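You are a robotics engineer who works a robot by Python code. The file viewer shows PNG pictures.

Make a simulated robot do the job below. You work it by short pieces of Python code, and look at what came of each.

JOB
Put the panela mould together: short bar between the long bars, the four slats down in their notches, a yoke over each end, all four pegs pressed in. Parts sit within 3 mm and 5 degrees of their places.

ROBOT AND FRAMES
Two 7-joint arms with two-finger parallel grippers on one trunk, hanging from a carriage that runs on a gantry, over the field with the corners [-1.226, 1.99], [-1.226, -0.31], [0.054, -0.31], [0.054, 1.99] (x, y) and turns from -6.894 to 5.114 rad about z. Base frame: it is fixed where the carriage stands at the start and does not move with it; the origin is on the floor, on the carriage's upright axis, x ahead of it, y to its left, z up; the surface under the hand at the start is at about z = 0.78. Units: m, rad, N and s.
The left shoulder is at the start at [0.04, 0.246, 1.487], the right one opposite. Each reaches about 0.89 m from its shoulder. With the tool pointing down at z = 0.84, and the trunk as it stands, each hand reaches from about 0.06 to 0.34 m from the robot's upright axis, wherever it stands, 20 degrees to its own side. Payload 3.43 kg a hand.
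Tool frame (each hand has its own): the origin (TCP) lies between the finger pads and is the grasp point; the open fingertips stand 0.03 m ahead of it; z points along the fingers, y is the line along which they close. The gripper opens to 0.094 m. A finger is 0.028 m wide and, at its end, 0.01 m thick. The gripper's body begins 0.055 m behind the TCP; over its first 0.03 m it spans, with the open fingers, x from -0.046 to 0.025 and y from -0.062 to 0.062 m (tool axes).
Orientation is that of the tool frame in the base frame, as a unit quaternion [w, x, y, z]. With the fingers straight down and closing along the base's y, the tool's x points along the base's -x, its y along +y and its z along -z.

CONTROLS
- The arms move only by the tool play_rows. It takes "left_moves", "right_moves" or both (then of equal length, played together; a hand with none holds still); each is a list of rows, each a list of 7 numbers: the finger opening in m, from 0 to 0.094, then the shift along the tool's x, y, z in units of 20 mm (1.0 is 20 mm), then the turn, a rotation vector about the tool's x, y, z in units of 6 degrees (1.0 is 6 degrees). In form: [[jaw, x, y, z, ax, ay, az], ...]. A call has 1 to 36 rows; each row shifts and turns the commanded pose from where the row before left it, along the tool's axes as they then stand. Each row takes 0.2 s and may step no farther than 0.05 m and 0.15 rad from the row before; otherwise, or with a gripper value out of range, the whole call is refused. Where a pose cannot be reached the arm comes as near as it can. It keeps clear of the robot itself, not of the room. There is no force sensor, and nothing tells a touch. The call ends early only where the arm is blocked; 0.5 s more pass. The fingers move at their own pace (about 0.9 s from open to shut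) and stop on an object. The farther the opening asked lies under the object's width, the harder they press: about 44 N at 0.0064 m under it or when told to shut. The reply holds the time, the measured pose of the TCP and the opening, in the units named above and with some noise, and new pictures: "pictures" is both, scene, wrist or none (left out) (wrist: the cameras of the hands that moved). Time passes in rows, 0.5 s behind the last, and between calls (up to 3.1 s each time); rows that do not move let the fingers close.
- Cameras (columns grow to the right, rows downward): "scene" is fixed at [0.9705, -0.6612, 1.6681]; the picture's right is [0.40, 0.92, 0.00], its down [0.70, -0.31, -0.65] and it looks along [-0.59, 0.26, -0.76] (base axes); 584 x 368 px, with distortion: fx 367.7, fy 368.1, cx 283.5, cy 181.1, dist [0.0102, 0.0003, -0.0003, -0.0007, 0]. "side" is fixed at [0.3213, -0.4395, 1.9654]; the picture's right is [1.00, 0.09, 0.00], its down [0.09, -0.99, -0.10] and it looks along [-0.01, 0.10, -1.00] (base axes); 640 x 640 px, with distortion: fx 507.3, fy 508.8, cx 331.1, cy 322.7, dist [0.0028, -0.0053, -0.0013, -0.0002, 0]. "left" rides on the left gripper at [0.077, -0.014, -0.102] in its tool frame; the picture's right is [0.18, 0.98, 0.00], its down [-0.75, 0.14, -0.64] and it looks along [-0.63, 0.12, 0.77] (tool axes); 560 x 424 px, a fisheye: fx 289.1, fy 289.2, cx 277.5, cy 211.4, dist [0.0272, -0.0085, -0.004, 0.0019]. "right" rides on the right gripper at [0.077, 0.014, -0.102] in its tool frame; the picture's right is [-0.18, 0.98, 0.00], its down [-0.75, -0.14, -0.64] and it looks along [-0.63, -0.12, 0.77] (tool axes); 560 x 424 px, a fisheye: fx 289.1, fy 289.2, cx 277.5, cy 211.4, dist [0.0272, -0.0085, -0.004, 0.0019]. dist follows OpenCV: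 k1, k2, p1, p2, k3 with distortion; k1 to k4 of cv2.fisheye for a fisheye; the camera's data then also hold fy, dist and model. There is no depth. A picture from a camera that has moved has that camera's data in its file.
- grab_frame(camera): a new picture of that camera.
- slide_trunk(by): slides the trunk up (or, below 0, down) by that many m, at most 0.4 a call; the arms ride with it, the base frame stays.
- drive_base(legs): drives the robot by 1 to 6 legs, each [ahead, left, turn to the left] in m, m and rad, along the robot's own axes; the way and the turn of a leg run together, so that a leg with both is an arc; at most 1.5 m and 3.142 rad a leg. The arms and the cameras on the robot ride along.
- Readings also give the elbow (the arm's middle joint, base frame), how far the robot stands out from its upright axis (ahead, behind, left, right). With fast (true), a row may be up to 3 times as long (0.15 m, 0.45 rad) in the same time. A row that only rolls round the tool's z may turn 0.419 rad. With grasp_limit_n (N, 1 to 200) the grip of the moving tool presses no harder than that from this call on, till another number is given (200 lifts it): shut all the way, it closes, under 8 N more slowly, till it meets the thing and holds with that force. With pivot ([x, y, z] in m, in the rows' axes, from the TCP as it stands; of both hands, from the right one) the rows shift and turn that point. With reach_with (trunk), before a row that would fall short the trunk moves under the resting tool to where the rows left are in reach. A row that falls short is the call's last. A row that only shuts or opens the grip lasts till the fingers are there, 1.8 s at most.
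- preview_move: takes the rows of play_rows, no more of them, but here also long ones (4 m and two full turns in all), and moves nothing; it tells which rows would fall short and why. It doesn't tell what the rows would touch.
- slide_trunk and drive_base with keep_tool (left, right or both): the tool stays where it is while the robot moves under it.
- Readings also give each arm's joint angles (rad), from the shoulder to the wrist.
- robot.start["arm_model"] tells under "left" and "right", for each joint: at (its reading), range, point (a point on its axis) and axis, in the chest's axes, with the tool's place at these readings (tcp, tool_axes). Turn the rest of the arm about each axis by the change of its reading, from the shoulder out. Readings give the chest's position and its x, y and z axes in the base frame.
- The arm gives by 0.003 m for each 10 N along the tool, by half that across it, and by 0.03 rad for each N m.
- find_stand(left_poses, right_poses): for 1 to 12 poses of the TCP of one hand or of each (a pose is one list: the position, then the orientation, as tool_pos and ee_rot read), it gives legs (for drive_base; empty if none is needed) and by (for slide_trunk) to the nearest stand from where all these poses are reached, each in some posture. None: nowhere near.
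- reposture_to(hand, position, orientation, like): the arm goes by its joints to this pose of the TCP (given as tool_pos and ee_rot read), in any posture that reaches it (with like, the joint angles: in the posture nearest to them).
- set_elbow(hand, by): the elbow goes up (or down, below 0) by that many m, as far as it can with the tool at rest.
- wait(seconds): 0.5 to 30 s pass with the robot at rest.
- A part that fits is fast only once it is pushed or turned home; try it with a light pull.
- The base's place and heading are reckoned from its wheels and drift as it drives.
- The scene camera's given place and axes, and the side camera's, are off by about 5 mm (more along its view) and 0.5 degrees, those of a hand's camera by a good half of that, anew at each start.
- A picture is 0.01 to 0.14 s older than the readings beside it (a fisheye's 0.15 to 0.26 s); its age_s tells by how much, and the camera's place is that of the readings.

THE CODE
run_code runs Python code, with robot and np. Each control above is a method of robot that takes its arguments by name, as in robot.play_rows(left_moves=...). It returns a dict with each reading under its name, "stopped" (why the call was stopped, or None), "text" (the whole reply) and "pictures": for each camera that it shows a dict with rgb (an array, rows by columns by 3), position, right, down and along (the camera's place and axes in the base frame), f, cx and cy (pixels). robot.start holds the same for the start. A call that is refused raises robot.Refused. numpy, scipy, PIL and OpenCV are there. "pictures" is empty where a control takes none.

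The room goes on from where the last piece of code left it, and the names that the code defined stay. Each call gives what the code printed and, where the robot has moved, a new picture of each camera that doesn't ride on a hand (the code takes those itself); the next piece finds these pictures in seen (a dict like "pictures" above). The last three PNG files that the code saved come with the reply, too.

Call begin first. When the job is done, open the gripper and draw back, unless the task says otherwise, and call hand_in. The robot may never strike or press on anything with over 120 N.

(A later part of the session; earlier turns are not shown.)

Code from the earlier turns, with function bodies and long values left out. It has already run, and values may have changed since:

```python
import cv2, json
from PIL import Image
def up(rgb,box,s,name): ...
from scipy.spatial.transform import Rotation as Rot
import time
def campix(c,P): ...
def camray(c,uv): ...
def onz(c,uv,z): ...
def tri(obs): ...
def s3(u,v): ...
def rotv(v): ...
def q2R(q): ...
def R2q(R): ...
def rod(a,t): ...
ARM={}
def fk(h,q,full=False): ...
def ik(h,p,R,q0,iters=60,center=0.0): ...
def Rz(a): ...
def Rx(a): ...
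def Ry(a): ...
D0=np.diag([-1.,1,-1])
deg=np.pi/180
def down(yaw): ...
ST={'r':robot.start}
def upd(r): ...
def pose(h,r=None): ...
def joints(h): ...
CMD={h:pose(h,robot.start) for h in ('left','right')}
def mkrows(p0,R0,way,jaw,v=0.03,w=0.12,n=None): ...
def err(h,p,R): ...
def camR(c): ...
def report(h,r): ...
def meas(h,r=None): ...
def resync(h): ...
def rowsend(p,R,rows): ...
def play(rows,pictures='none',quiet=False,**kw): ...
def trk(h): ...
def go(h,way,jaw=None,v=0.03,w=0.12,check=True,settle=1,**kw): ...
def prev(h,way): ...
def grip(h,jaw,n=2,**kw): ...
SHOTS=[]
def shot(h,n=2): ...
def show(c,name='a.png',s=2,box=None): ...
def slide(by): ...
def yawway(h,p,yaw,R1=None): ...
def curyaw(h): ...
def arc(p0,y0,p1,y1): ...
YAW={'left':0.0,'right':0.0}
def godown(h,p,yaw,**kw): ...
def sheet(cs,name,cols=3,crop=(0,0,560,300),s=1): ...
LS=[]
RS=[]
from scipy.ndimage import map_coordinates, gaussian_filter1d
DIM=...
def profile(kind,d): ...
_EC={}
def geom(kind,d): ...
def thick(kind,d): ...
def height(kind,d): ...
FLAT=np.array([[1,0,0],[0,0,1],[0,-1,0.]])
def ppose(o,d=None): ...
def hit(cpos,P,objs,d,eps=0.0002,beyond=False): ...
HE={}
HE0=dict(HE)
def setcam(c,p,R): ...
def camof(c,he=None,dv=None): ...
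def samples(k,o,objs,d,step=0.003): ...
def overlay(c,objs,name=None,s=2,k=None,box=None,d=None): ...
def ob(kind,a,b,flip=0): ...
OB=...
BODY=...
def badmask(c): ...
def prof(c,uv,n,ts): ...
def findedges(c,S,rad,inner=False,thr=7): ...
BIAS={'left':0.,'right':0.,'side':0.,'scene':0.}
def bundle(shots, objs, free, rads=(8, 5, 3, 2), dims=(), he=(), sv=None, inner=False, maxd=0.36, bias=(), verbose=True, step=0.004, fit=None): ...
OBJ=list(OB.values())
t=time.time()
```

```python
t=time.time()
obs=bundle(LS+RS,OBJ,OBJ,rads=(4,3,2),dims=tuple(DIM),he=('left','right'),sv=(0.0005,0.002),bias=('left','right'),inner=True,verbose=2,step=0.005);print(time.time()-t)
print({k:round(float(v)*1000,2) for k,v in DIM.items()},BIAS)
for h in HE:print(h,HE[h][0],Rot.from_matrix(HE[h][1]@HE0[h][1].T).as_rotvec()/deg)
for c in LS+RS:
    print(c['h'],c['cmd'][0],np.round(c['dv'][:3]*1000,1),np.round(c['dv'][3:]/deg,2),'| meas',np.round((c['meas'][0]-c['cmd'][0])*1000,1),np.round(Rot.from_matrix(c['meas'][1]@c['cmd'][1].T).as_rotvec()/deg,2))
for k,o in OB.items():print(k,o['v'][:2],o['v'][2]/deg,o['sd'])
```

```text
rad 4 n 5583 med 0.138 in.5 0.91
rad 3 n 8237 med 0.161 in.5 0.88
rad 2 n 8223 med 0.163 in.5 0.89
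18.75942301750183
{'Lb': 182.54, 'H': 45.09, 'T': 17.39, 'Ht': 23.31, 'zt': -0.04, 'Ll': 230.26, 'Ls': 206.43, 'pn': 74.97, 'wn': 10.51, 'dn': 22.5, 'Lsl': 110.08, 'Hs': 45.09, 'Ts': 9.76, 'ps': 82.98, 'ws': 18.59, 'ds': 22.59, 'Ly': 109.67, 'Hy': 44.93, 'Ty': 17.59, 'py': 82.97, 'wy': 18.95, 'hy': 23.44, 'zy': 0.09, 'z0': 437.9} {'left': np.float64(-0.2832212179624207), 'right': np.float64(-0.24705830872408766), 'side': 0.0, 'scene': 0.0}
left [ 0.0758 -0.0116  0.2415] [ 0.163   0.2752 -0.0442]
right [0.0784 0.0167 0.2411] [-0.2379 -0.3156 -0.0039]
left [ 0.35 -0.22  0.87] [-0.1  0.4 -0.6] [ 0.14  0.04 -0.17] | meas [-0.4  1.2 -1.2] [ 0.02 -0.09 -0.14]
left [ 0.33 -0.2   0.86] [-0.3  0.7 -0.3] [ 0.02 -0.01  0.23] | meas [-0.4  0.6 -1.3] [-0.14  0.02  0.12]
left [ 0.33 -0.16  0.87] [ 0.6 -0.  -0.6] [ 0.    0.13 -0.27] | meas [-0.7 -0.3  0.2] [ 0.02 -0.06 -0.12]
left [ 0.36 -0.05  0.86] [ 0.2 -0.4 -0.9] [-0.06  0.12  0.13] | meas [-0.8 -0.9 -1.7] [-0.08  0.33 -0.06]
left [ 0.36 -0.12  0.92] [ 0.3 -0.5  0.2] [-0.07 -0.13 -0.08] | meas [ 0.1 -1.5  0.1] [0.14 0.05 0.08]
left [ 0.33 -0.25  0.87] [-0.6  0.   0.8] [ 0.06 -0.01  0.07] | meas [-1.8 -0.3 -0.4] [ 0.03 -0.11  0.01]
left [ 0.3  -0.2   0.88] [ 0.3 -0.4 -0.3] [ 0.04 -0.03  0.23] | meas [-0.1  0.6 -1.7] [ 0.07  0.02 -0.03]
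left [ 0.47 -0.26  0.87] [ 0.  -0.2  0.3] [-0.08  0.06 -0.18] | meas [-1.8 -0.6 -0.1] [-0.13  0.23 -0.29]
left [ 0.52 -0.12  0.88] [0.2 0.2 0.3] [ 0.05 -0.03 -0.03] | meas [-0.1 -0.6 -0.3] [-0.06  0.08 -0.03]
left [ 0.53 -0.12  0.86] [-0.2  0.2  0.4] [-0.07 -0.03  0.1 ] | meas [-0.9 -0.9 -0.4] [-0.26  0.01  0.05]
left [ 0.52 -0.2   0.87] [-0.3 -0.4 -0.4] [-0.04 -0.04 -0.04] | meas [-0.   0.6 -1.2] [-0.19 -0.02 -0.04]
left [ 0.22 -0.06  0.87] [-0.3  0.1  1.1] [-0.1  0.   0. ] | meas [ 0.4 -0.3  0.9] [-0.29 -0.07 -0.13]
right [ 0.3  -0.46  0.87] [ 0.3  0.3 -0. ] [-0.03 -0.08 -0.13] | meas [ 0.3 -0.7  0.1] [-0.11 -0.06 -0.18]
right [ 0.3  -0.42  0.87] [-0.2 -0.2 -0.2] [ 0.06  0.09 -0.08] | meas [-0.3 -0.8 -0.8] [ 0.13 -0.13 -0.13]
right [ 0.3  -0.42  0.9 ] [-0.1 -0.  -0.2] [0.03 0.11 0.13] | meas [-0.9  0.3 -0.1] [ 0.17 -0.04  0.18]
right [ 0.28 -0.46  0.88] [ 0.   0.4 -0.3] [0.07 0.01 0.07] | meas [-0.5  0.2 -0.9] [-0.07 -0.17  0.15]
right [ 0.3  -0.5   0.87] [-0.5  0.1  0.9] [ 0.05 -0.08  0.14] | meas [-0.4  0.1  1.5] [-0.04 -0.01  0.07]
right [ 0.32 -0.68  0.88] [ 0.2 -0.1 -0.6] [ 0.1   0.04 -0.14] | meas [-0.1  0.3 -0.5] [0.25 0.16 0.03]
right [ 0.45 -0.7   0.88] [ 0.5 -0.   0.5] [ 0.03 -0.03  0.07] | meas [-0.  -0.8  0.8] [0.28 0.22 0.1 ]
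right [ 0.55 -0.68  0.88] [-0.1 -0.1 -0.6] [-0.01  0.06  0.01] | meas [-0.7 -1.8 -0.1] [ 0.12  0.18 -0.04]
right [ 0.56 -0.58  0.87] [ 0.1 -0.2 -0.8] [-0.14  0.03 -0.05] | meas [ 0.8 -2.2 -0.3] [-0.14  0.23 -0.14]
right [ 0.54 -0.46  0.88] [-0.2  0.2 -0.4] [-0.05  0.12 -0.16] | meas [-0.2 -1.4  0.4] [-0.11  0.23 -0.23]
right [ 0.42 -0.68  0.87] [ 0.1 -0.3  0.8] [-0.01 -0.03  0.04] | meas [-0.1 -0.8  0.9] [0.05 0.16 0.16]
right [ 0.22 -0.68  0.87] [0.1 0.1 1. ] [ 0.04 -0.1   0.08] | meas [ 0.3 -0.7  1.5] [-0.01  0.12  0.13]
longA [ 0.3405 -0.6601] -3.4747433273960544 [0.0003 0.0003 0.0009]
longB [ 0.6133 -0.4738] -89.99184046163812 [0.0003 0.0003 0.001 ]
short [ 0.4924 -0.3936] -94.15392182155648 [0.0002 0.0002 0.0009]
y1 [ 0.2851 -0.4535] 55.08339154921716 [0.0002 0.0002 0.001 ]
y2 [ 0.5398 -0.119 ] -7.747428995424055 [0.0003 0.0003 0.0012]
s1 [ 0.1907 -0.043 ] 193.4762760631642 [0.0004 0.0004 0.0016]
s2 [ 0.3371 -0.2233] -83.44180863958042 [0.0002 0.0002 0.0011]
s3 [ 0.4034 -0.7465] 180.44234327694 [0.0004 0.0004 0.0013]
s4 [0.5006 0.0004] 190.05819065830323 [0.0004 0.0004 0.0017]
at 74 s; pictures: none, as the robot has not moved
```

```python
dz=0.7801-DIM['z0'];DIM['z0']+=dz
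for h in HE:HE[h]=(HE[h][0]-np.array([0,0,dz]),HE[h][1])
print(HE)
def tryview(h,p,R,lst):
    t=prev(h,(p,R))
    if 'every row' not in t: print('skip',p,t[:200]);return
    go(h,(np.array(p,float),R),settle=2,check=False,quiet=True);lst.append(shot(h));print(joints(h))
godown('left',(0.34,-0.2,0.88),0)
for p,R in [((0.36,-0.2,0.87),Ry(-30*deg)@D0),((0.32,-0.2,0.87),Ry(25*deg)@D0),((0.34,-0.19,0.87),Rx(-35*deg)@D0),((0.34,-0.2,0.88),D0),((0.34,-0.22,0.88),Rx(25*deg)@D0),((0.45,-0.15,0.88),Ry(-35*deg)@D0),((0.46,-0.1,0.88),Rx(-35*deg)@D0)]:
    tryview('left',p,R,LS)
go('left',(np.array([0.35,-0.05,0.9]),D0))
godown('right',(0.3,-0.5,0.88),0)
for p,R in [((0.3,-0.46,0.88),Ry(-30*deg)@D0),((0.28,-0.46,0.88),Ry(20*deg)@D0),((0.30,-0.48,0.88),Rx(35*deg)@D0),((0.33,-0.55,0.88),D0),((0.33,-0.6,0.88),Rx(-25*deg)@D0),((0.45,-0.5,0.88),Ry(-35*deg)@D0),((0.46,-0.52,0.88),Rx(35*deg)@D0)]:
    tryview('right',p,R,RS)
go('right',(np.array([0.33,-0.55,0.9]),D0))
obs=bundle(LS+RS,OBJ,OBJ,rads=(5,3,2),dims=tuple(DIM),he=('left','right'),sv=(0.0005,0.002),bias=('left','right'),inner=True,verbose=2,step=0.005)
print({k:round(float(v)*1000,2) for k,v in DIM.items()},BIAS)
for h in HE:print(h,HE[h][0],Rot.from_matrix(HE[h][1]@HE0[h][1].T).as_rotvec()/deg)
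for c in LS[12:]+RS[12:]:
    print(c['h'],c['cmd'][0],np.round(c['dv'][:3]*1000,1),np.round(c['dv'][3:]/deg,2),'| meas',np.round((c['meas'][0]-c['cmd'][0])*1000,1),np.round(Rot.from_matrix(c['meas'][1]@c['cmd'][1].T).as_rotvec()/deg,2))
```

```text
{'left': (array([ 0.0758, -0.0116, -0.1007]), array([[ 0.1845, -0.7567, -0.6272],
       [ 0.9828,  0.1442,  0.1152],
       [ 0.0032, -0.6377,  0.7703]])), 'right': (array([ 0.0784,  0.0167, -0.1011]), array([[-0.1847, -0.7516, -0.6333],
       [ 0.9828, -0.1436, -0.1162],
       [-0.0036, -0.6438,  0.7652]]))}
left at [ 0.34 -0.2   0.88] err mm [-0.  -0.9  0.4] deg [ 0.08 -0.01  0.02] gap 0.0939
[ 0.021  0.536 -1.236  2.012  0.998 -1.194  0.309]
[ 0.942  0.445 -1.6    1.639 -1.468 -0.18   2.761]
[ 0.714  0.951 -1.557  1.963 -0.593 -0.223  2.182]
[ 0.949  0.527 -1.653  1.92  -1.365 -0.637  2.92 ]
skip (0.34, -0.22, 0.88) left hand would fall short: row 2, 3, 4 (row 2: joint 5, 7 at its end (1 is at the shoulder); short by 0.005 m and 0.105 rad; another posture of the arm reaches the last pose; with reach_with the robo
[ 1.107  0.703 -2.039  1.957 -0.387 -1.107  2.281]
[ 1.189  0.935 -1.955  1.662 -0.517  0.204  2.234]
left at [ 0.35 -0.05  0.9 ] err mm [ 0.3 -0.6  0.1] deg [-0.14  0.05 -0.1 ] gap 0.0939
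right at [ 0.3  -0.5   0.88] err mm [-0.2 -1.4  0.2] deg [0.01 0.17 0.07] gap 0.0938
[-0.569  0.374 -0.703  2.196  0.848 -0.942 -0.089]
skip (0.28, -0.46, 0.88) right hand would fall short: row 7 (row 7: the arm would meet the robot's body; short by 0.003 m and 0.122 rad; another posture of the arm reaches the last pose; with reach_with the robot looks for a 
[-0.291  0.494 -0.051  1.974 -1.466 -0.517  1.728]
[ 0.384  0.881 -0.951  2.025 -1.477 -0.759  2.438]
skip (0.33, -0.6, 0.88) right hand would fall short: row 4 (row 4: joint 5, 7 at its end (1 is at the shoulder); short by 0.005 m and 0.052 rad; another posture of the arm reaches the last pose; with reach_with the robot loo
[ 0.49   0.915 -1.375  1.995 -0.075 -1.072  1.515]
[ 0.571  0.892 -1.005  1.573 -1.03   0.019  1.915]
right at [ 0.33 -0.55  0.9 ] err mm [ 1.  -0.2  1.8] deg [ 0.24  0.09 -0.15] gap 0.0938
rad 5 n 8320 med 0.125 in.5 0.92
rad 3 n 12771 med 0.162 in.5 0.87
rad 2 n 12754 med 0.157 in.5 0.88
{'Lb': 182.49, 'H': 45.1, 'T': 17.45, 'Ht': 23.28, 'zt': -0.01, 'Ll': 230.16, 'Ls': 206.3, 'pn': 74.94, 'wn': 10.55, 'dn': 22.53, 'Lsl': 110.07, 'Hs': 45.05, 'Ts': 9.73, 'ps': 83.0, 'ws': 18.65, 'ds': 22.61, 'Ly': 109.81, 'Hy': 45.03, 'Ty': 17.41, 'py': 83.05, 'wy': 19.03, 'hy': 23.46, 'zy': 0.08, 'z0': 780.11} {'left': np.float64(-0.2582941244549701), 'right': np.float64(-0.24331738614197304), 'side': 0.0, 'scene': 0.0}
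left [ 0.0757 -0.0116 -0.1007] [ 0.101   0.2623 -0.0127]
right [ 0.0785  0.0165 -0.1011] [-0.2921 -0.301  -0.0573]
left [ 0.36 -0.2   0.87] [-0.4  0.9  0.4] [ 0.12 -0.02  0.17] | meas [ 0.1  0.5 -0.6] [ 0.11 -0.07  0.11]
left [ 0.32 -0.2   0.87] [ 0.8 -0.  -0.1] [-0.05 -0.15  0.03] | meas [-0.   0.2 -0.4] [0.04 0.09 0.  ]
left [ 0.34 -0.19  0.87] [ 0.2 -0.   0.6] [ 0.03 -0.01  0.03] | meas [-0.3 -0.1 -0.1] [ 0.02 -0.14 -0.02]
left [ 0.34 -0.2   0.88] [ 1.3 -1.1  0.8] [-0.09 -0.21 -0.17] | meas [0.1 0.1 0.4] [-0.04  0.1  -0.12]
left [ 0.45 -0.15  0.88] [ 0.2  0.6 -1.3] [0.25 0.26 0.03] | meas [ 0.8 -2.1 -0.2] [0.06 0.04 0.19]
left [ 0.46 -0.1   0.88] [-0.7  0.2 -0. ] [0.12 0.06 0.06] | meas [-0.5 -0.1  1.4] [0.05 0.05 0.1 ]
right [ 0.3  -0.46  0.88] [-0.5 -0.2 -0.6] [0.25 0.02 0.01] | meas [ 0.2 -1.9  1. ] [0.23 0.1  0.03]
right [ 0.3  -0.48  0.88] [-0.6  0.2  0.8] [ 0.07 -0.1   0.08] | meas [ 0.4 -1.4  0.2] [ 0.02 -0.08  0.14]
right [ 0.33 -0.55  0.88] [ 0.4 -0.5  0.3] [-0.02  0.03 -0.02] | meas [0.7 0.  0.8] [-0.03  0.19  0.06]
right [ 0.45 -0.5   0.88] [ 0.2 -0.6 -1. ] [-0.23 -0.    0.09] | meas [ 1.1 -1.3  0.7] [0.05 0.01 0.02]
right [ 0.46 -0.52  0.88] [0.2 1.  0.6] [ 0.25 -0.07  0.1 ] | meas [0.4 0.6 1.3] [0.25 0.26 0.23]
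at 106 s; pictures: scene, side
```

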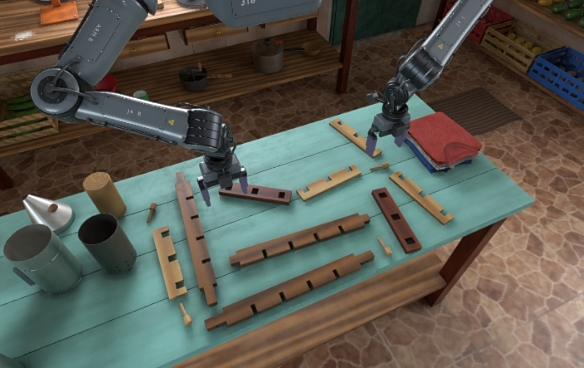

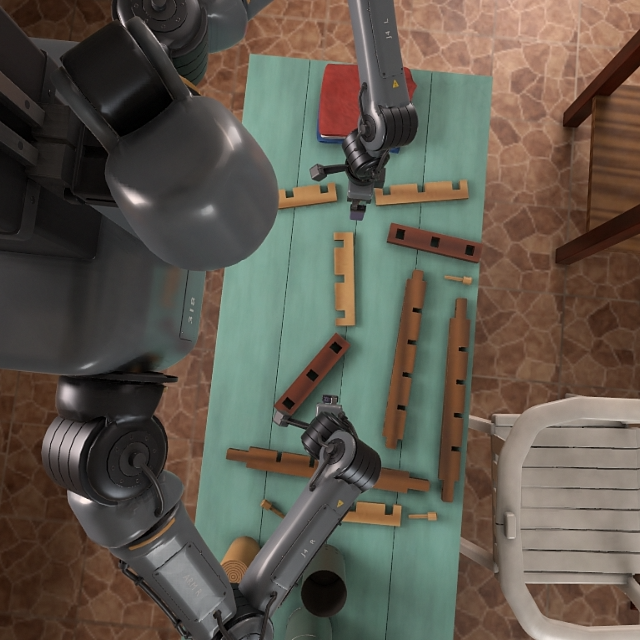

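```python
r=slide(0.09)
DIMFIT=dict(DIM)
def chest(): return np.array(ST['r']['chest position']),np.array(ST['r']['chest axes']).T
rng=np.random.default_rng(0)
def iks(h,p,R,n=14,cz=None):
    cp,C=chest()
    if cz: cp=np.r_[cp[:2],cz]
    pl=C.T@(np.array(p)-cp);Rl=C.T@R;lo,hi=ARM[h]['rng'].T;out=[]
    for i in range(n):
        q0=rng.uniform([-.3,0,-1.8,1.2,-1,-1.4,-2.5],[1,1,0.2,2.1,1,0,2.5])
        q,e,mg=ik(h,pl,Rl,q0,center=0.3,iters=50)
        if e<3e-4 and all(np.abs(q-o[1]).max()>0.35 for o in out):out.append((mg,q,C@fk(h,q,True)[2][3]+cp))
    return sorted(out,key=lambda o:-o[0])
def pr(h,p,R,**k):
    for mg,q,el in iks(h,p,R,**k)[:3]:print('   ',h,'%.2f'%mg,np.round(q,2),np.round(el,2))
for hp in ([0.33,-0.305,0.95],):
  for yw in (0,180):
    for h,s in(('left',-1),('right',1)):
        print(hp,yw);pr(h,np.array(hp)+[0,-s*0.015,0.015],Rx(s*45*deg)@down(yw*deg))
for p,yw in (((0.22,-0.28,.825),90),((0.22,-0.28,.825),-90),((0.38,-0.28,.825),90),((0.38,-0.28,.825),-90)):
    print(p,yw);pr('left',p,down(yw*deg))
for p,yw in (((0.613,-0.474,.812),90),((0.613,-0.474,.812),-90),((0.49,-0.39,.812),90),((0.34,-0.66,.812),0)):
  for cz in(1.47,1.38):
    print(p,yw,cz);pr('right',p,down(yw*deg),cz=cz,n=6)
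```

```text
chest [0.0429, -0.3057, 1.4693] [-0.623, 0.158]
left [ 0.35 -0.05  0.99] [-1.02  0.46 -0.46 -0.17  0.17 -0.13]
right [ 0.33 -0.55  0.99] [-0.64 -0.98 -0.32  0.19  0.31 -0.16]
[0.33, -0.305, 0.95] 0
    left 0.63 [ 0.31  0.7  -1.09  1.88 -0.73 -0.29  2.01] [0.18 0.14 1.21]
    left 0.50 [ 0.06  0.55 -0.73  1.85 -0.96 -0.4   1.87] [0.13 0.1  1.17]
[0.33, -0.305, 0.95] 0
    right 0.64 [ 0.34  0.7  -1.13  1.88 -0.71 -0.29  2.03] [ 0.19 -0.75  1.21]
    right 0.41 [ 0.    0.47 -0.61  1.84 -1.05 -0.45  1.81] [ 0.11 -0.69  1.16]
[0.33, -0.305, 0.95] 180
    left 0.63 [ 0.33  0.71 -1.12  1.88 -0.72 -0.29 -1.12] [0.19 0.14 1.21]
    left 0.61 [ 0.69  0.76 -1.6   1.9  -0.45 -0.21 -0.95] [0.25 0.15 1.26]
[0.33, -0.305, 0.95] 180
    right 0.62 [ 0.19  0.63 -0.91  1.86 -0.85 -0.34 -1.2 ] [ 0.15 -0.73  1.19]
    right 0.62 [ 0.68  0.75 -1.59  1.9  -0.46 -0.21 -0.95] [ 0.25 -0.76  1.26]
(0.22, -0.28, 0.825) 90
    left 0.52 [ 0.51  0.31 -1.69  1.56 -0.95 -0.97 -2.16] [0.24 0.01 1.18]
    left 0.47 [-0.36  0.07 -0.84  1.6   0.7  -1.23  1.72] [-0.02 -0.06  1.14]
(0.22, -0.28, 0.825) -90
    left 0.74 [ 0.    0.34 -1.11  1.62 -0.54 -1.27  0.08] [0.1  0.03 1.14]
    left 0.69 [ 0.16  0.35 -1.26  1.59 -0.78 -1.19  0.44] [0.15 0.03 1.15]
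    left 0.65 [-0.23  0.25 -0.96  1.64  0.19 -1.3  -0.77] [ 0.03 -0.    1.14]
(0.38, -0.28, 0.825) 90
    left 0.49 [ 0.78  0.19 -1.71  1.22 -0.98 -0.61 -2.24] [ 0.32 -0.03  1.23]
    left 0.28 [-0.06 -0.13 -0.57  1.31  0.53 -1.29  1.63] [ 0.09 -0.12  1.13]
(0.38, -0.28, 0.825) -90
    left 0.53 [ 0.17  0.13 -0.78  1.28 -0.71 -1.24 -0.12] [ 0.16 -0.04  1.14]
    left 0.52 [ 0.34  0.18 -1.    1.23 -0.94 -1.09  0.27] [ 0.21 -0.02  1.16]
    left 0.45 [ 0.58  0.21 -1.37  1.2  -1.02 -0.83  0.64] [ 0.27 -0.02  1.19]
(0.613, -0.474, 0.812) 90 1.47
(0.613, -0.474, 0.812) 90 1.38
    right 0.51 [ 0.7   0.11 -0.45  0.66 -0.92 -1.11 -0.41] [ 0.32 -0.58  1.14]
    right 0.43 [ 0.56  0.03 -0.21  0.82 -0.6  -1.32 -0.83] [ 0.29 -0.56  1.11]
    right 0.38 [ 1.06  0.12 -1.58  0.51 -1.09 -0.18  0.34] [ 0.38 -0.56  1.21]
(0.613, -0.474, 0.812) -90 1.47
(0.613, -0.474, 0.812) -90 1.38
    right 0.50 [ 1.19  0.11 -2.06  0.65 -0.94  0.16 -2.46] [ 0.39 -0.56  1.24]
    right 0.37 [ 0.49 -0.04 -0.15  0.9  -0.21 -1.39  1.92] [ 0.27 -0.54  1.1 ]
    right 0.09 [ 0.68 -0.31  0.27  0.63  0.96 -1.07  0.65] [ 0.31 -0.46  1.15]
(0.49, -0.39, 0.812) 90 1.47
    right 0.53 [ 0.52  0.13 -0.89  0.85 -0.86 -0.92 -0.04] [ 0.27 -0.57  1.19]
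    right 0.52 [ 0.72  0.15 -1.33  0.81 -0.95 -0.61  0.34] [ 0.31 -0.57  1.22]
    right 0.30 [ 0.21 -0.1  -0.36  1.02  0.06 -1.24 -1.26] [ 0.18 -0.51  1.15]
(0.49, -0.39, 0.812) 90 1.38
    right 0.42 [ 0.28  0.02 -0.34  1.25 -1.   -1.45 -0.26] [ 0.2  -0.55  1.06]
    right 0.36 [ 0.14 -0.04 -0.36  1.38 -0.16 -1.53 -1.06] [ 0.16 -0.53  1.05]
    right 0.35 [ 1.02  0.28 -1.69  1.21 -1.11 -0.4   0.87] [ 0.36 -0.62  1.2 ]
(0.34, -0.66, 0.812) 0 1.47
    right 0.56 [-0.2   0.51 -0.13  1.46 -0.91 -0.96  1.06] [ 0.05 -0.72  1.17]
    right 0.32 [-0.25 -0.08  0.37  1.54 -0.07 -1.28 -0.31] [ 0.03 -0.54  1.13]
    right 0.15 [-0.14 -0.25  0.49  1.52  0.5  -1.24 -1.  ] [ 0.06 -0.48  1.14]
(0.34, -0.66, 0.812) 0 1.38
    right 0.46 [ 0.29  1.08 -0.99  1.78 -1.01 -0.59  1.92] [ 0.15 -0.84  1.21]
    right 0.31 [ 0.01  0.94 -0.56  1.76 -1.16 -0.72  1.79] [ 0.11 -0.82  1.17]
    right 0.30 [-0.23 -0.1   0.56  1.79 -0.94 -1.53  0.37] [ 0.03 -0.53  1.04]
at 107 s; pictures: scene, side
```

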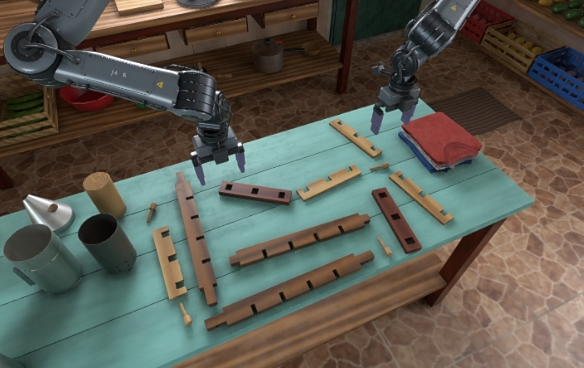

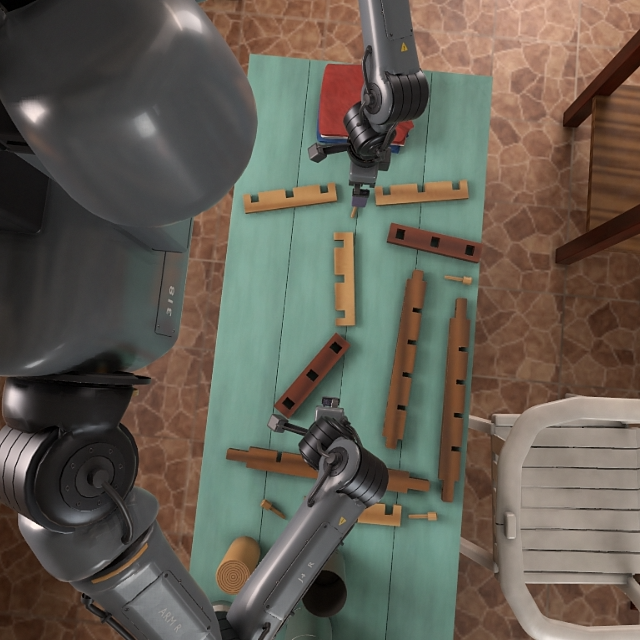

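```python
print(joints('left'),joints('right'))
go('left',[(np.array([0.33,-0.15,0.93]),D0),(np.array([0.30,-0.24,0.97]),Rx(-45*deg)@D0)]);print(joints('left'))
go('right',[(np.array([0.33,-0.48,0.93]),D0),(np.array([0.37,-0.37,0.95]),Rx(45*deg)@D0)]);print(joints('right'))
show(shot('left'),'a.png');show(shot('right'),'b.png')
c=shot('scene');show(c,'c.png',4,(200,40,400,200))
```

```text
[ 1.34   0.927 -2.094  2.091 -0.99  -0.45   2.635] [ 0.648  0.962 -1.25   2.096 -1.389 -0.651  2.557]
left at [ 0.3  -0.24  0.97] err mm [-1.5  0.9  0. ] deg [-0.15 -0.    0.15] gap 0.0939
[ 0.906  0.895 -1.958  2.016 -0.22  -0.152  2.213]
right at [ 0.37 -0.37  0.95] err mm [-1.6 -0.6  0.3] deg [-0.09 -0.01  0.18] gap 0.0938
[ 0.503  0.794 -1.271  1.778 -0.656 -0.094  2.037]
at 113 s; pictures: scene, side, a.png, b.png, c.png
```

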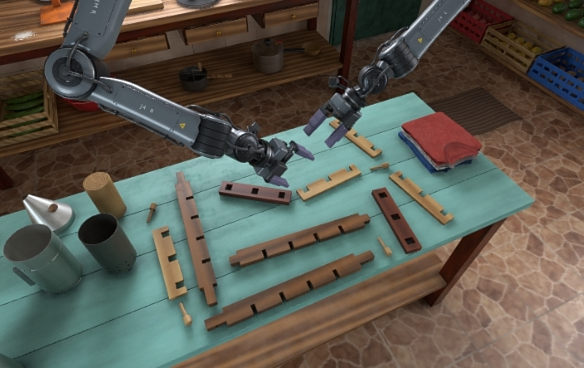

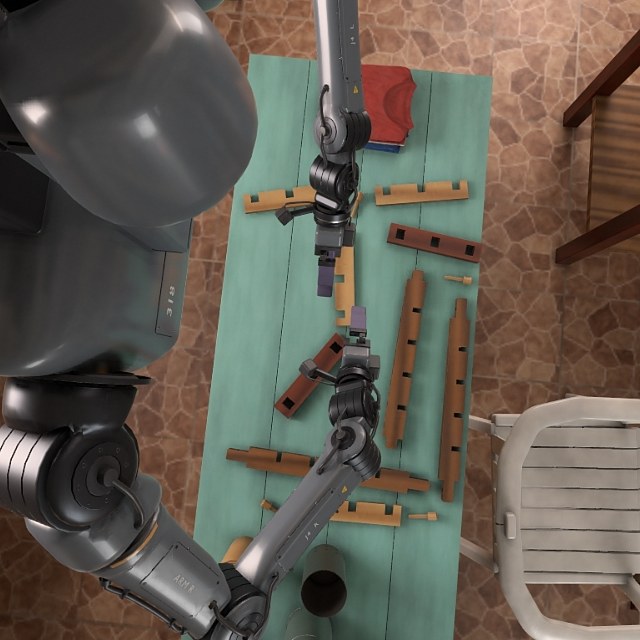

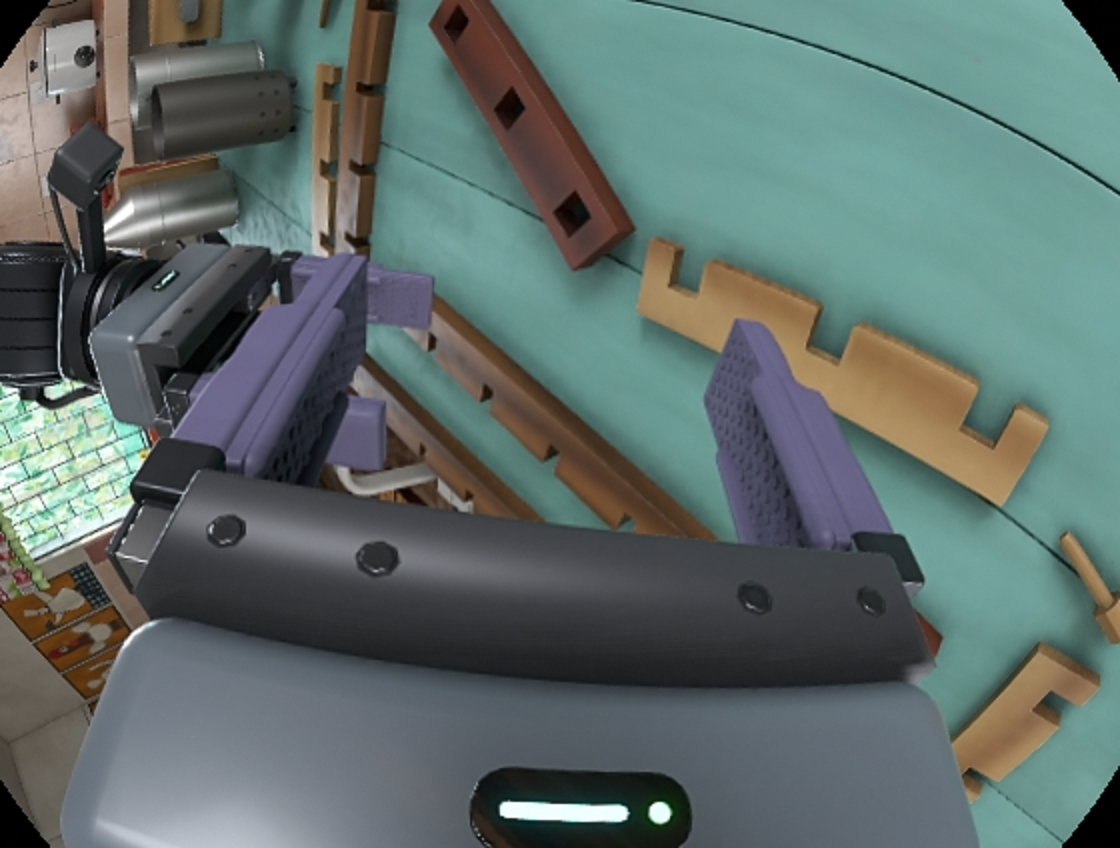

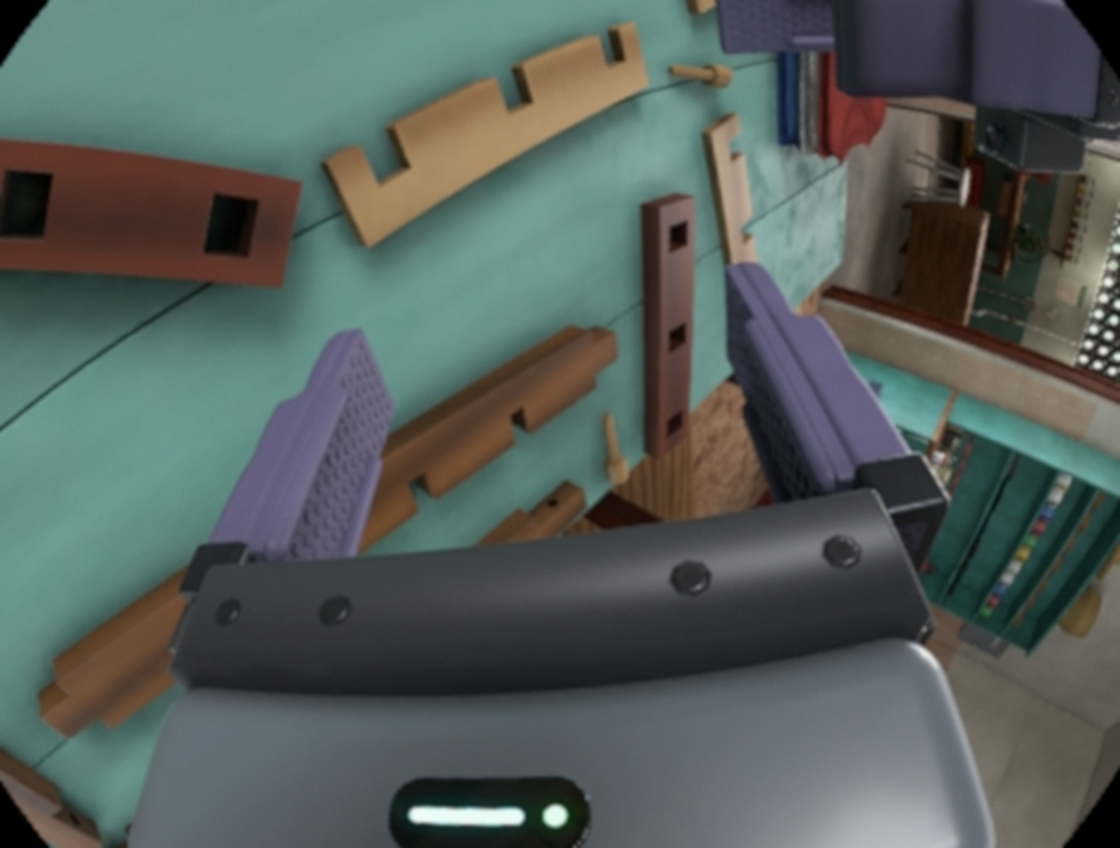

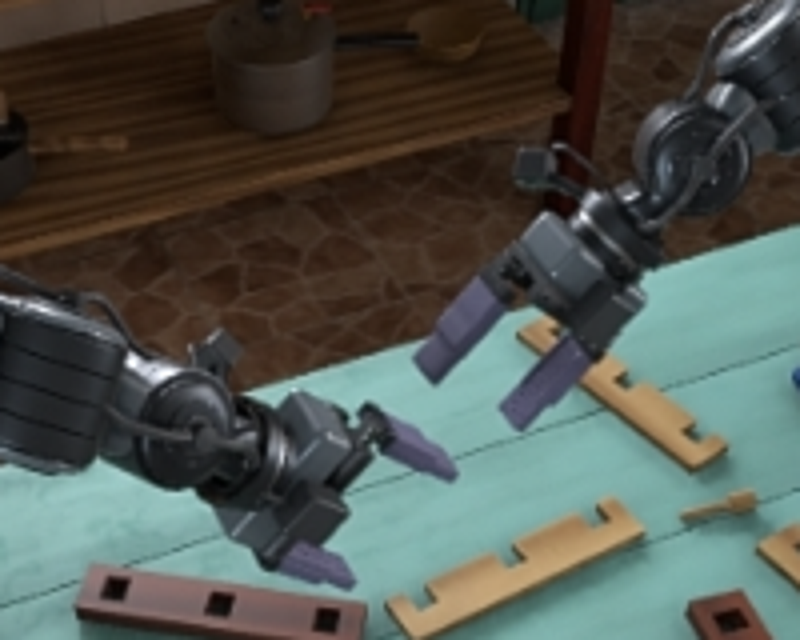

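```python
DIM.update(H=.045,Hs=.045,Hy=.045,Lb=.1825,pn=.075,ps=.083,py=.083,Lsl=.11,Ly=.11,zt=0.,zy=0.,dn=.0225,ds=.0226)
def yawof(R): return np.arctan2(-R[1,0],-R[0,0])
def wrapto(a,lo): return (a-lo)%(2*np.pi)+lo
YLO={'left':-290*deg,'right':-70*deg}
def locate(h,objs,n=1,rads=(8,4,2),inner=True,allobjs=None,**k):
    c=shot(h);old=[o['v'].copy() for o in objs]
    bundle([c],allobjs or list(OB.values()),objs,rads=rads,inner=inner,step=0.002,**k)
    for o,v in zip(objs,old):print('  ',o['kind'],np.round(o['v'][:2],4),round(o['v'][2]/deg,2),'moved',np.round((o['v'][:2]-v[:2])*1000,1),round((o['v'][2]-v[2])/deg,2),'sd',np.round(o['sd'][:3]*1000,2))
    return c
def wpose(h,o,xa,yawhint,z=None):
    p,R=ppose(o);X=R[:,0];q=p+xa*X;q[2]=z or DIM['z0']+0.0317
    a=np.arctan2(X[1],X[0]);a+=np.pi*np.round((yawhint-a)/np.pi)
    return q,a
go('left',(np.array([0.33,-0.15,0.93]),D0),jaw=0.07);YAW['left']=0
go('right',(np.array([0.32,-0.5,0.93]),D0),jaw=0.07);YAW['right']=0
q,a=wpose('right',OB['y1'],0,60*deg,0.86);godown('right',q,a);c=locate('right',[OB['y1']]);print(joints('right'))
im=overlay(c,OBJ,s=2)
def mark(im,k,P,s=2,col=(255,0,0)):
    for u in campix(k,P):cv2.circle(im,(int(round((u[0]+.5)*s-.5)),int(round((u[1]+.5)*s-.5))),2,col,-1)
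def fingers(c):
    p,R=c['cmd'];g=c['jaw']/2
    return np.array([[x,s*(g+t),z] for x in(-.014,.014) for s in(-1,1) for t in(0,.01) for z in(.03,0)])@R.T+p
mark(im,camof(c),fingers(c));Image.fromarray(im).save('a.png')
```

```text
left at [ 0.33 -0.15  0.93] err mm [-0.9  0.6  1.2] deg [-0.09  0.12  0.14] gap 0.0699
right at [ 0.32 -0.5   0.93] err mm [ 0.6 -0.2  1.8] deg [ 0.23  0.17 -0.02] gap 0.0699
right at [ 0.2851 -0.4535  0.86  ] err mm [0.9 0.5 1.4] deg [-0.05  0.26  0.11] gap 0.0699
rad 2 n 304 med 0.12 in.5 0.95
   yoke [ 0.2856 -0.4546] 54.93 moved [ 0.5 -1.1] -0.18 sd [0.08 0.1  0.82]
[ 0.681  0.632 -1.689  1.763 -0.965 -0.796  1.52 ]
at 120 s; pictures: scene, side, a.png
```

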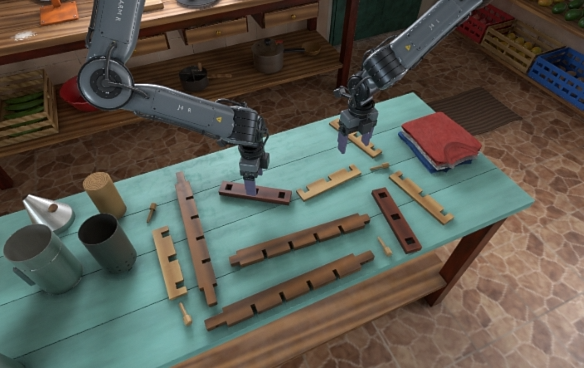

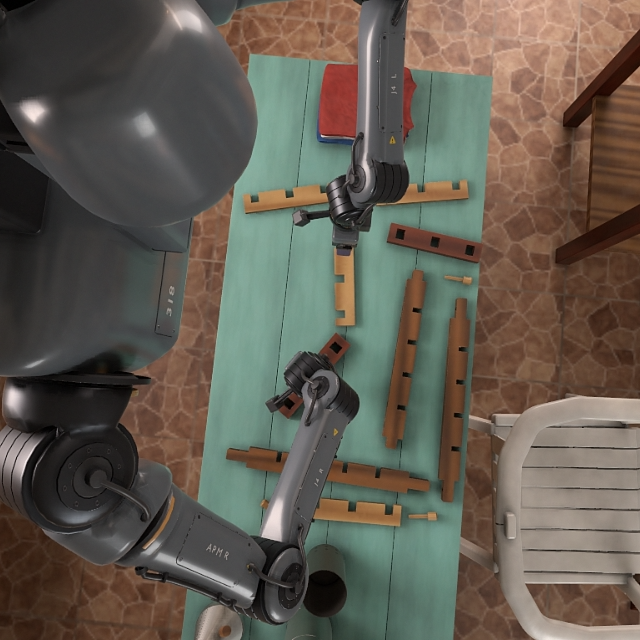

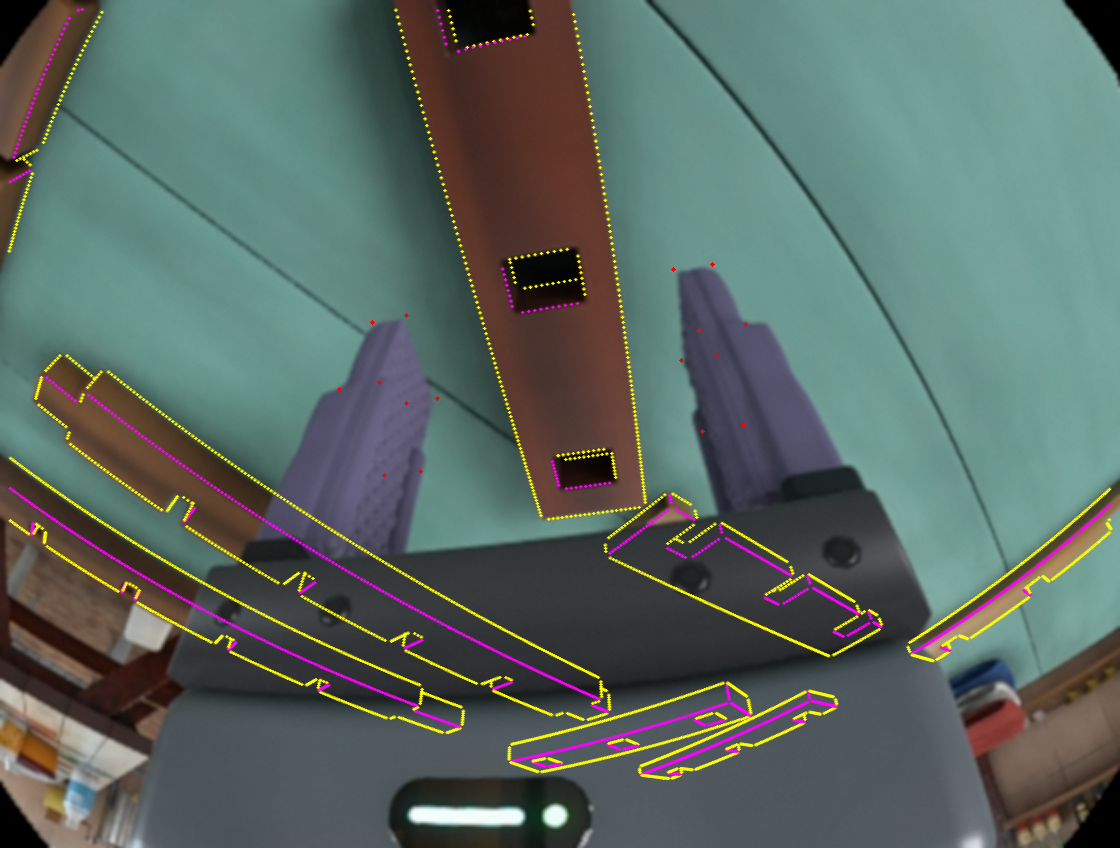

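```python
HELD={}
def attach(h,name):
    o=OB[name];p,R=ppose(o);tp,tR=CMD[h];HELD[h]=dict(name=name,p=tR.T@(p-tp),R=tR.T@R)
def carry(h):
    H=HELD[h];tp,tR=CMD[h];o=OB[H['name']];o.update(mode='free',v=np.r_[tp+tR@H['p'],0,0,0],R0=tR@H['R']);return o
def inhand(h,c=None,rads=(6,3,2),set_=False,others=False):
    o=carry(h);c=c or shot(h);bundle([c],list(OB.values()),[o],rads=rads,inner=True,step=0.002)
    p,R=ppose(o);tp,tR=CMD[h];pl=tR.T@(p-tp);Rl=tR.T@R;H=HELD[h]
    print('  in hand',np.round(pl*1000,2),'d',np.round((pl-H['p'])*1000,2),'drot',np.round(Rot.from_matrix(Rl@H['R'].T).as_rotvec()/deg,2),'sd',np.round(o['sd'][:3]*1000,2),np.round(o['sd'][3:]/deg,2))
    if set_:H.update(p=pl,R=Rl)
    else:carry(h)
    return c,pl,Rl
def up_(h,dz,**k): return go(h,(CMD[h][0]+np.array([0,0,dz]),CMD[h][1]),**k)
def pickflat(h,name,xa,yawhint):
    q,a=wpose(h,OB[name],xa,yawhint)
    godown(h,q+[0,0,0.02],a,quiet=True);godown(h,q,a,v=0.007)
    r=grip(h,0.0);attach(h,name)
    up_(h,0.015,v=0.008,quiet=True);up_(h,0.05,v=0.025)
pickflat('right','y1',0,55*deg)
c,_,_=inhand('right');overlay(c,OBJ,'a.png')
```

```text
right at [ 0.2856 -0.4546  0.8118] err mm [ 1.8 -1.3 14.5] deg [1.29 1.95 0.34] gap 0.0699
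right at [ 0.2856 -0.4546  0.8118] err mm [ 0.4 -0.3  2.3] deg [ 0.11  0.15 -0.05] gap 0.0
right at [ 0.2856 -0.4546  0.8768] err mm [-0.3  0.2  1.8] deg [ 0.13  0.21 -0.  ] gap 0.0
rad 2 n 1 med 0.0 in.5 1.0
  in hand [ 0.  0. 23.] d [-0. -0. -0.] drot [0. 0. 0.] sd [31606.98 31606.98 31606.98] [1810.95 1810.95 1810.95]
at 125 s; pictures: scene, side, a.png
```

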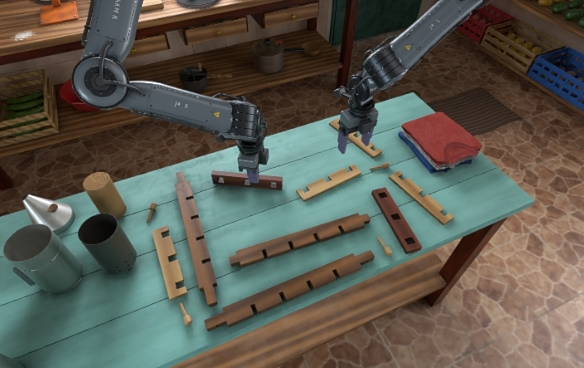

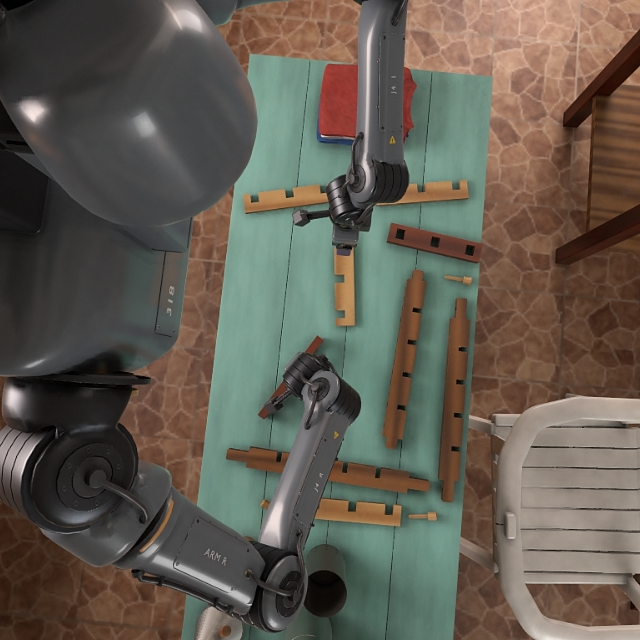

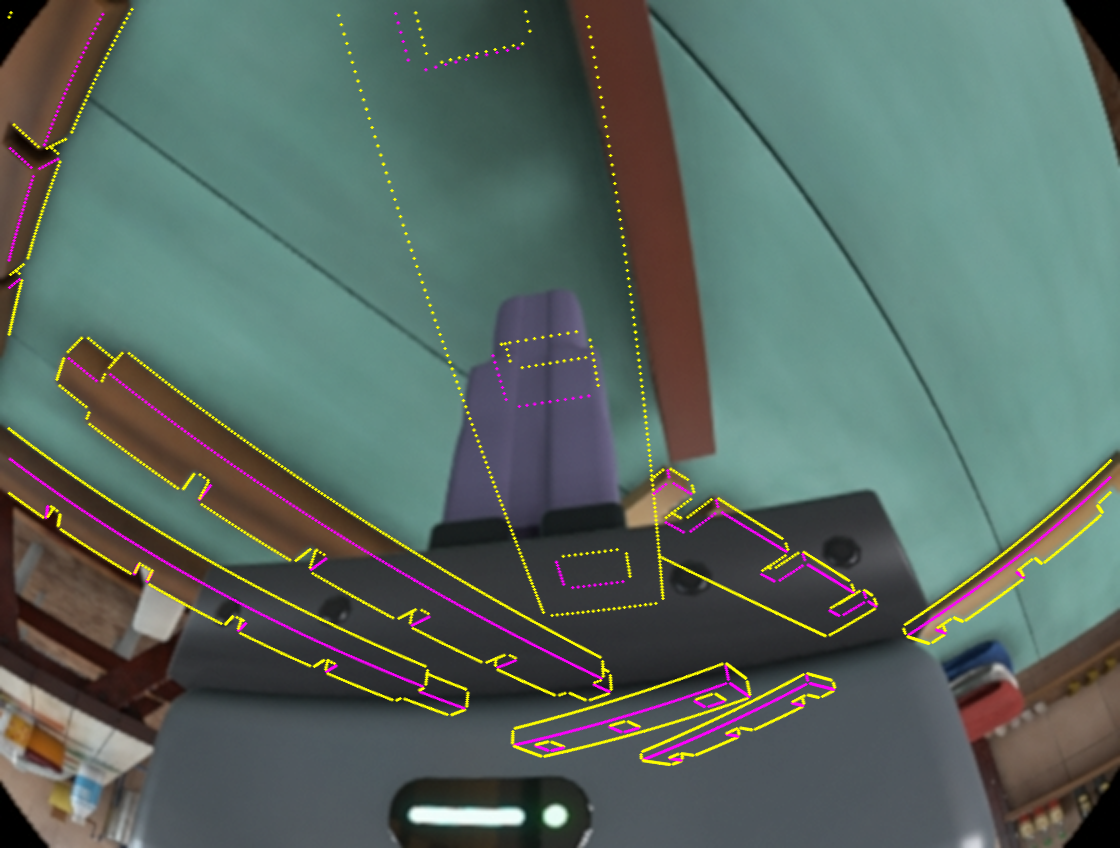

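```python
print(ST['r']['text'])
HELD.pop('right')
c=SHOTS[-1]
print(onz(camof(c),np.array([(590,15),(645,15),(668,460),(716,453)])/2,0.825))
P=onz(camof(c),np.array([(617,15),(692,457)])/2,0.825);X=(P[1]-P[0])/np.linalg.norm(P[1]-P[0]);cen=P[1]-0.11*X
OB['y1'].update(mode='stand',v=np.r_[cen[:2],np.arctan2(X[1],X[0])]);bundle([c],OBJ,[OB['y1']],rads=(8,4,2),inner=True,step=0.002)
print(OB['y1']['v'],OB['y1']['v'][2]/deg, CMD['right'][1].T@(ppose(OB['y1'])[0]-CMD['right'][0]))
show(SHOTS[-2],'a.png');overlay(c,OBJ,'b.png')
show(shot('scene'),'c.png',6,(190,110,330,220))
```

```text
clock: 125.1
left_tool_pos: [0.3288, -0.1505, 0.9315]
left_ee_rot: [-0.001, -0.001, 1.0, -0.001]
left_finger_gap: 0.0699
left_joint angles: [1.105, 0.611, -1.991, 1.925, -1.019, -0.583, 2.805]
left_elbow: [0.3407, 0.1121, 1.3285]
right_tool_pos: [0.2856, -0.4547, 0.8791]
right_ee_rot: [-0.001, -0.461, 0.887, 0.002]
right_finger_gap: 0.0
right_joint angles: [0.686, 0.654, -1.658, 1.82, -1.028, -0.806, 1.571]
right_elbow: [0.2632, -0.7326, 1.2457]
right joints allow a turn about the tool's z of: [4.712, -5.061]
trunk travel left (down, up): [-0.623, 0.158]
robot x, y, heading: [0.0453, -0.305, -0.002]
stands out: [0.39, 0.094, 0.493, 0.497]
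chest position: [0.0431, -0.3057, 1.4701]
chest axes: [[1.0, -0.0032, 0.0], [0.0032, 1.0, 0.0], [0.0, 0.0, 1.0]]
[[ 0.2207 -0.5027  0.825 ]
 [ 0.2109 -0.4936  0.825 ]
 [ 0.3022 -0.3763  0.825 ]
 [ 0.2873 -0.3658  0.825 ]]
rad 2 n 193 med 0.302 in.5 0.74
[ 0.2379 -0.4645  1.0237] 58.65300358644983 [0.0355 0.0334 0.0742]
at 125 s; pictures: a.png, b.png, c.png
```

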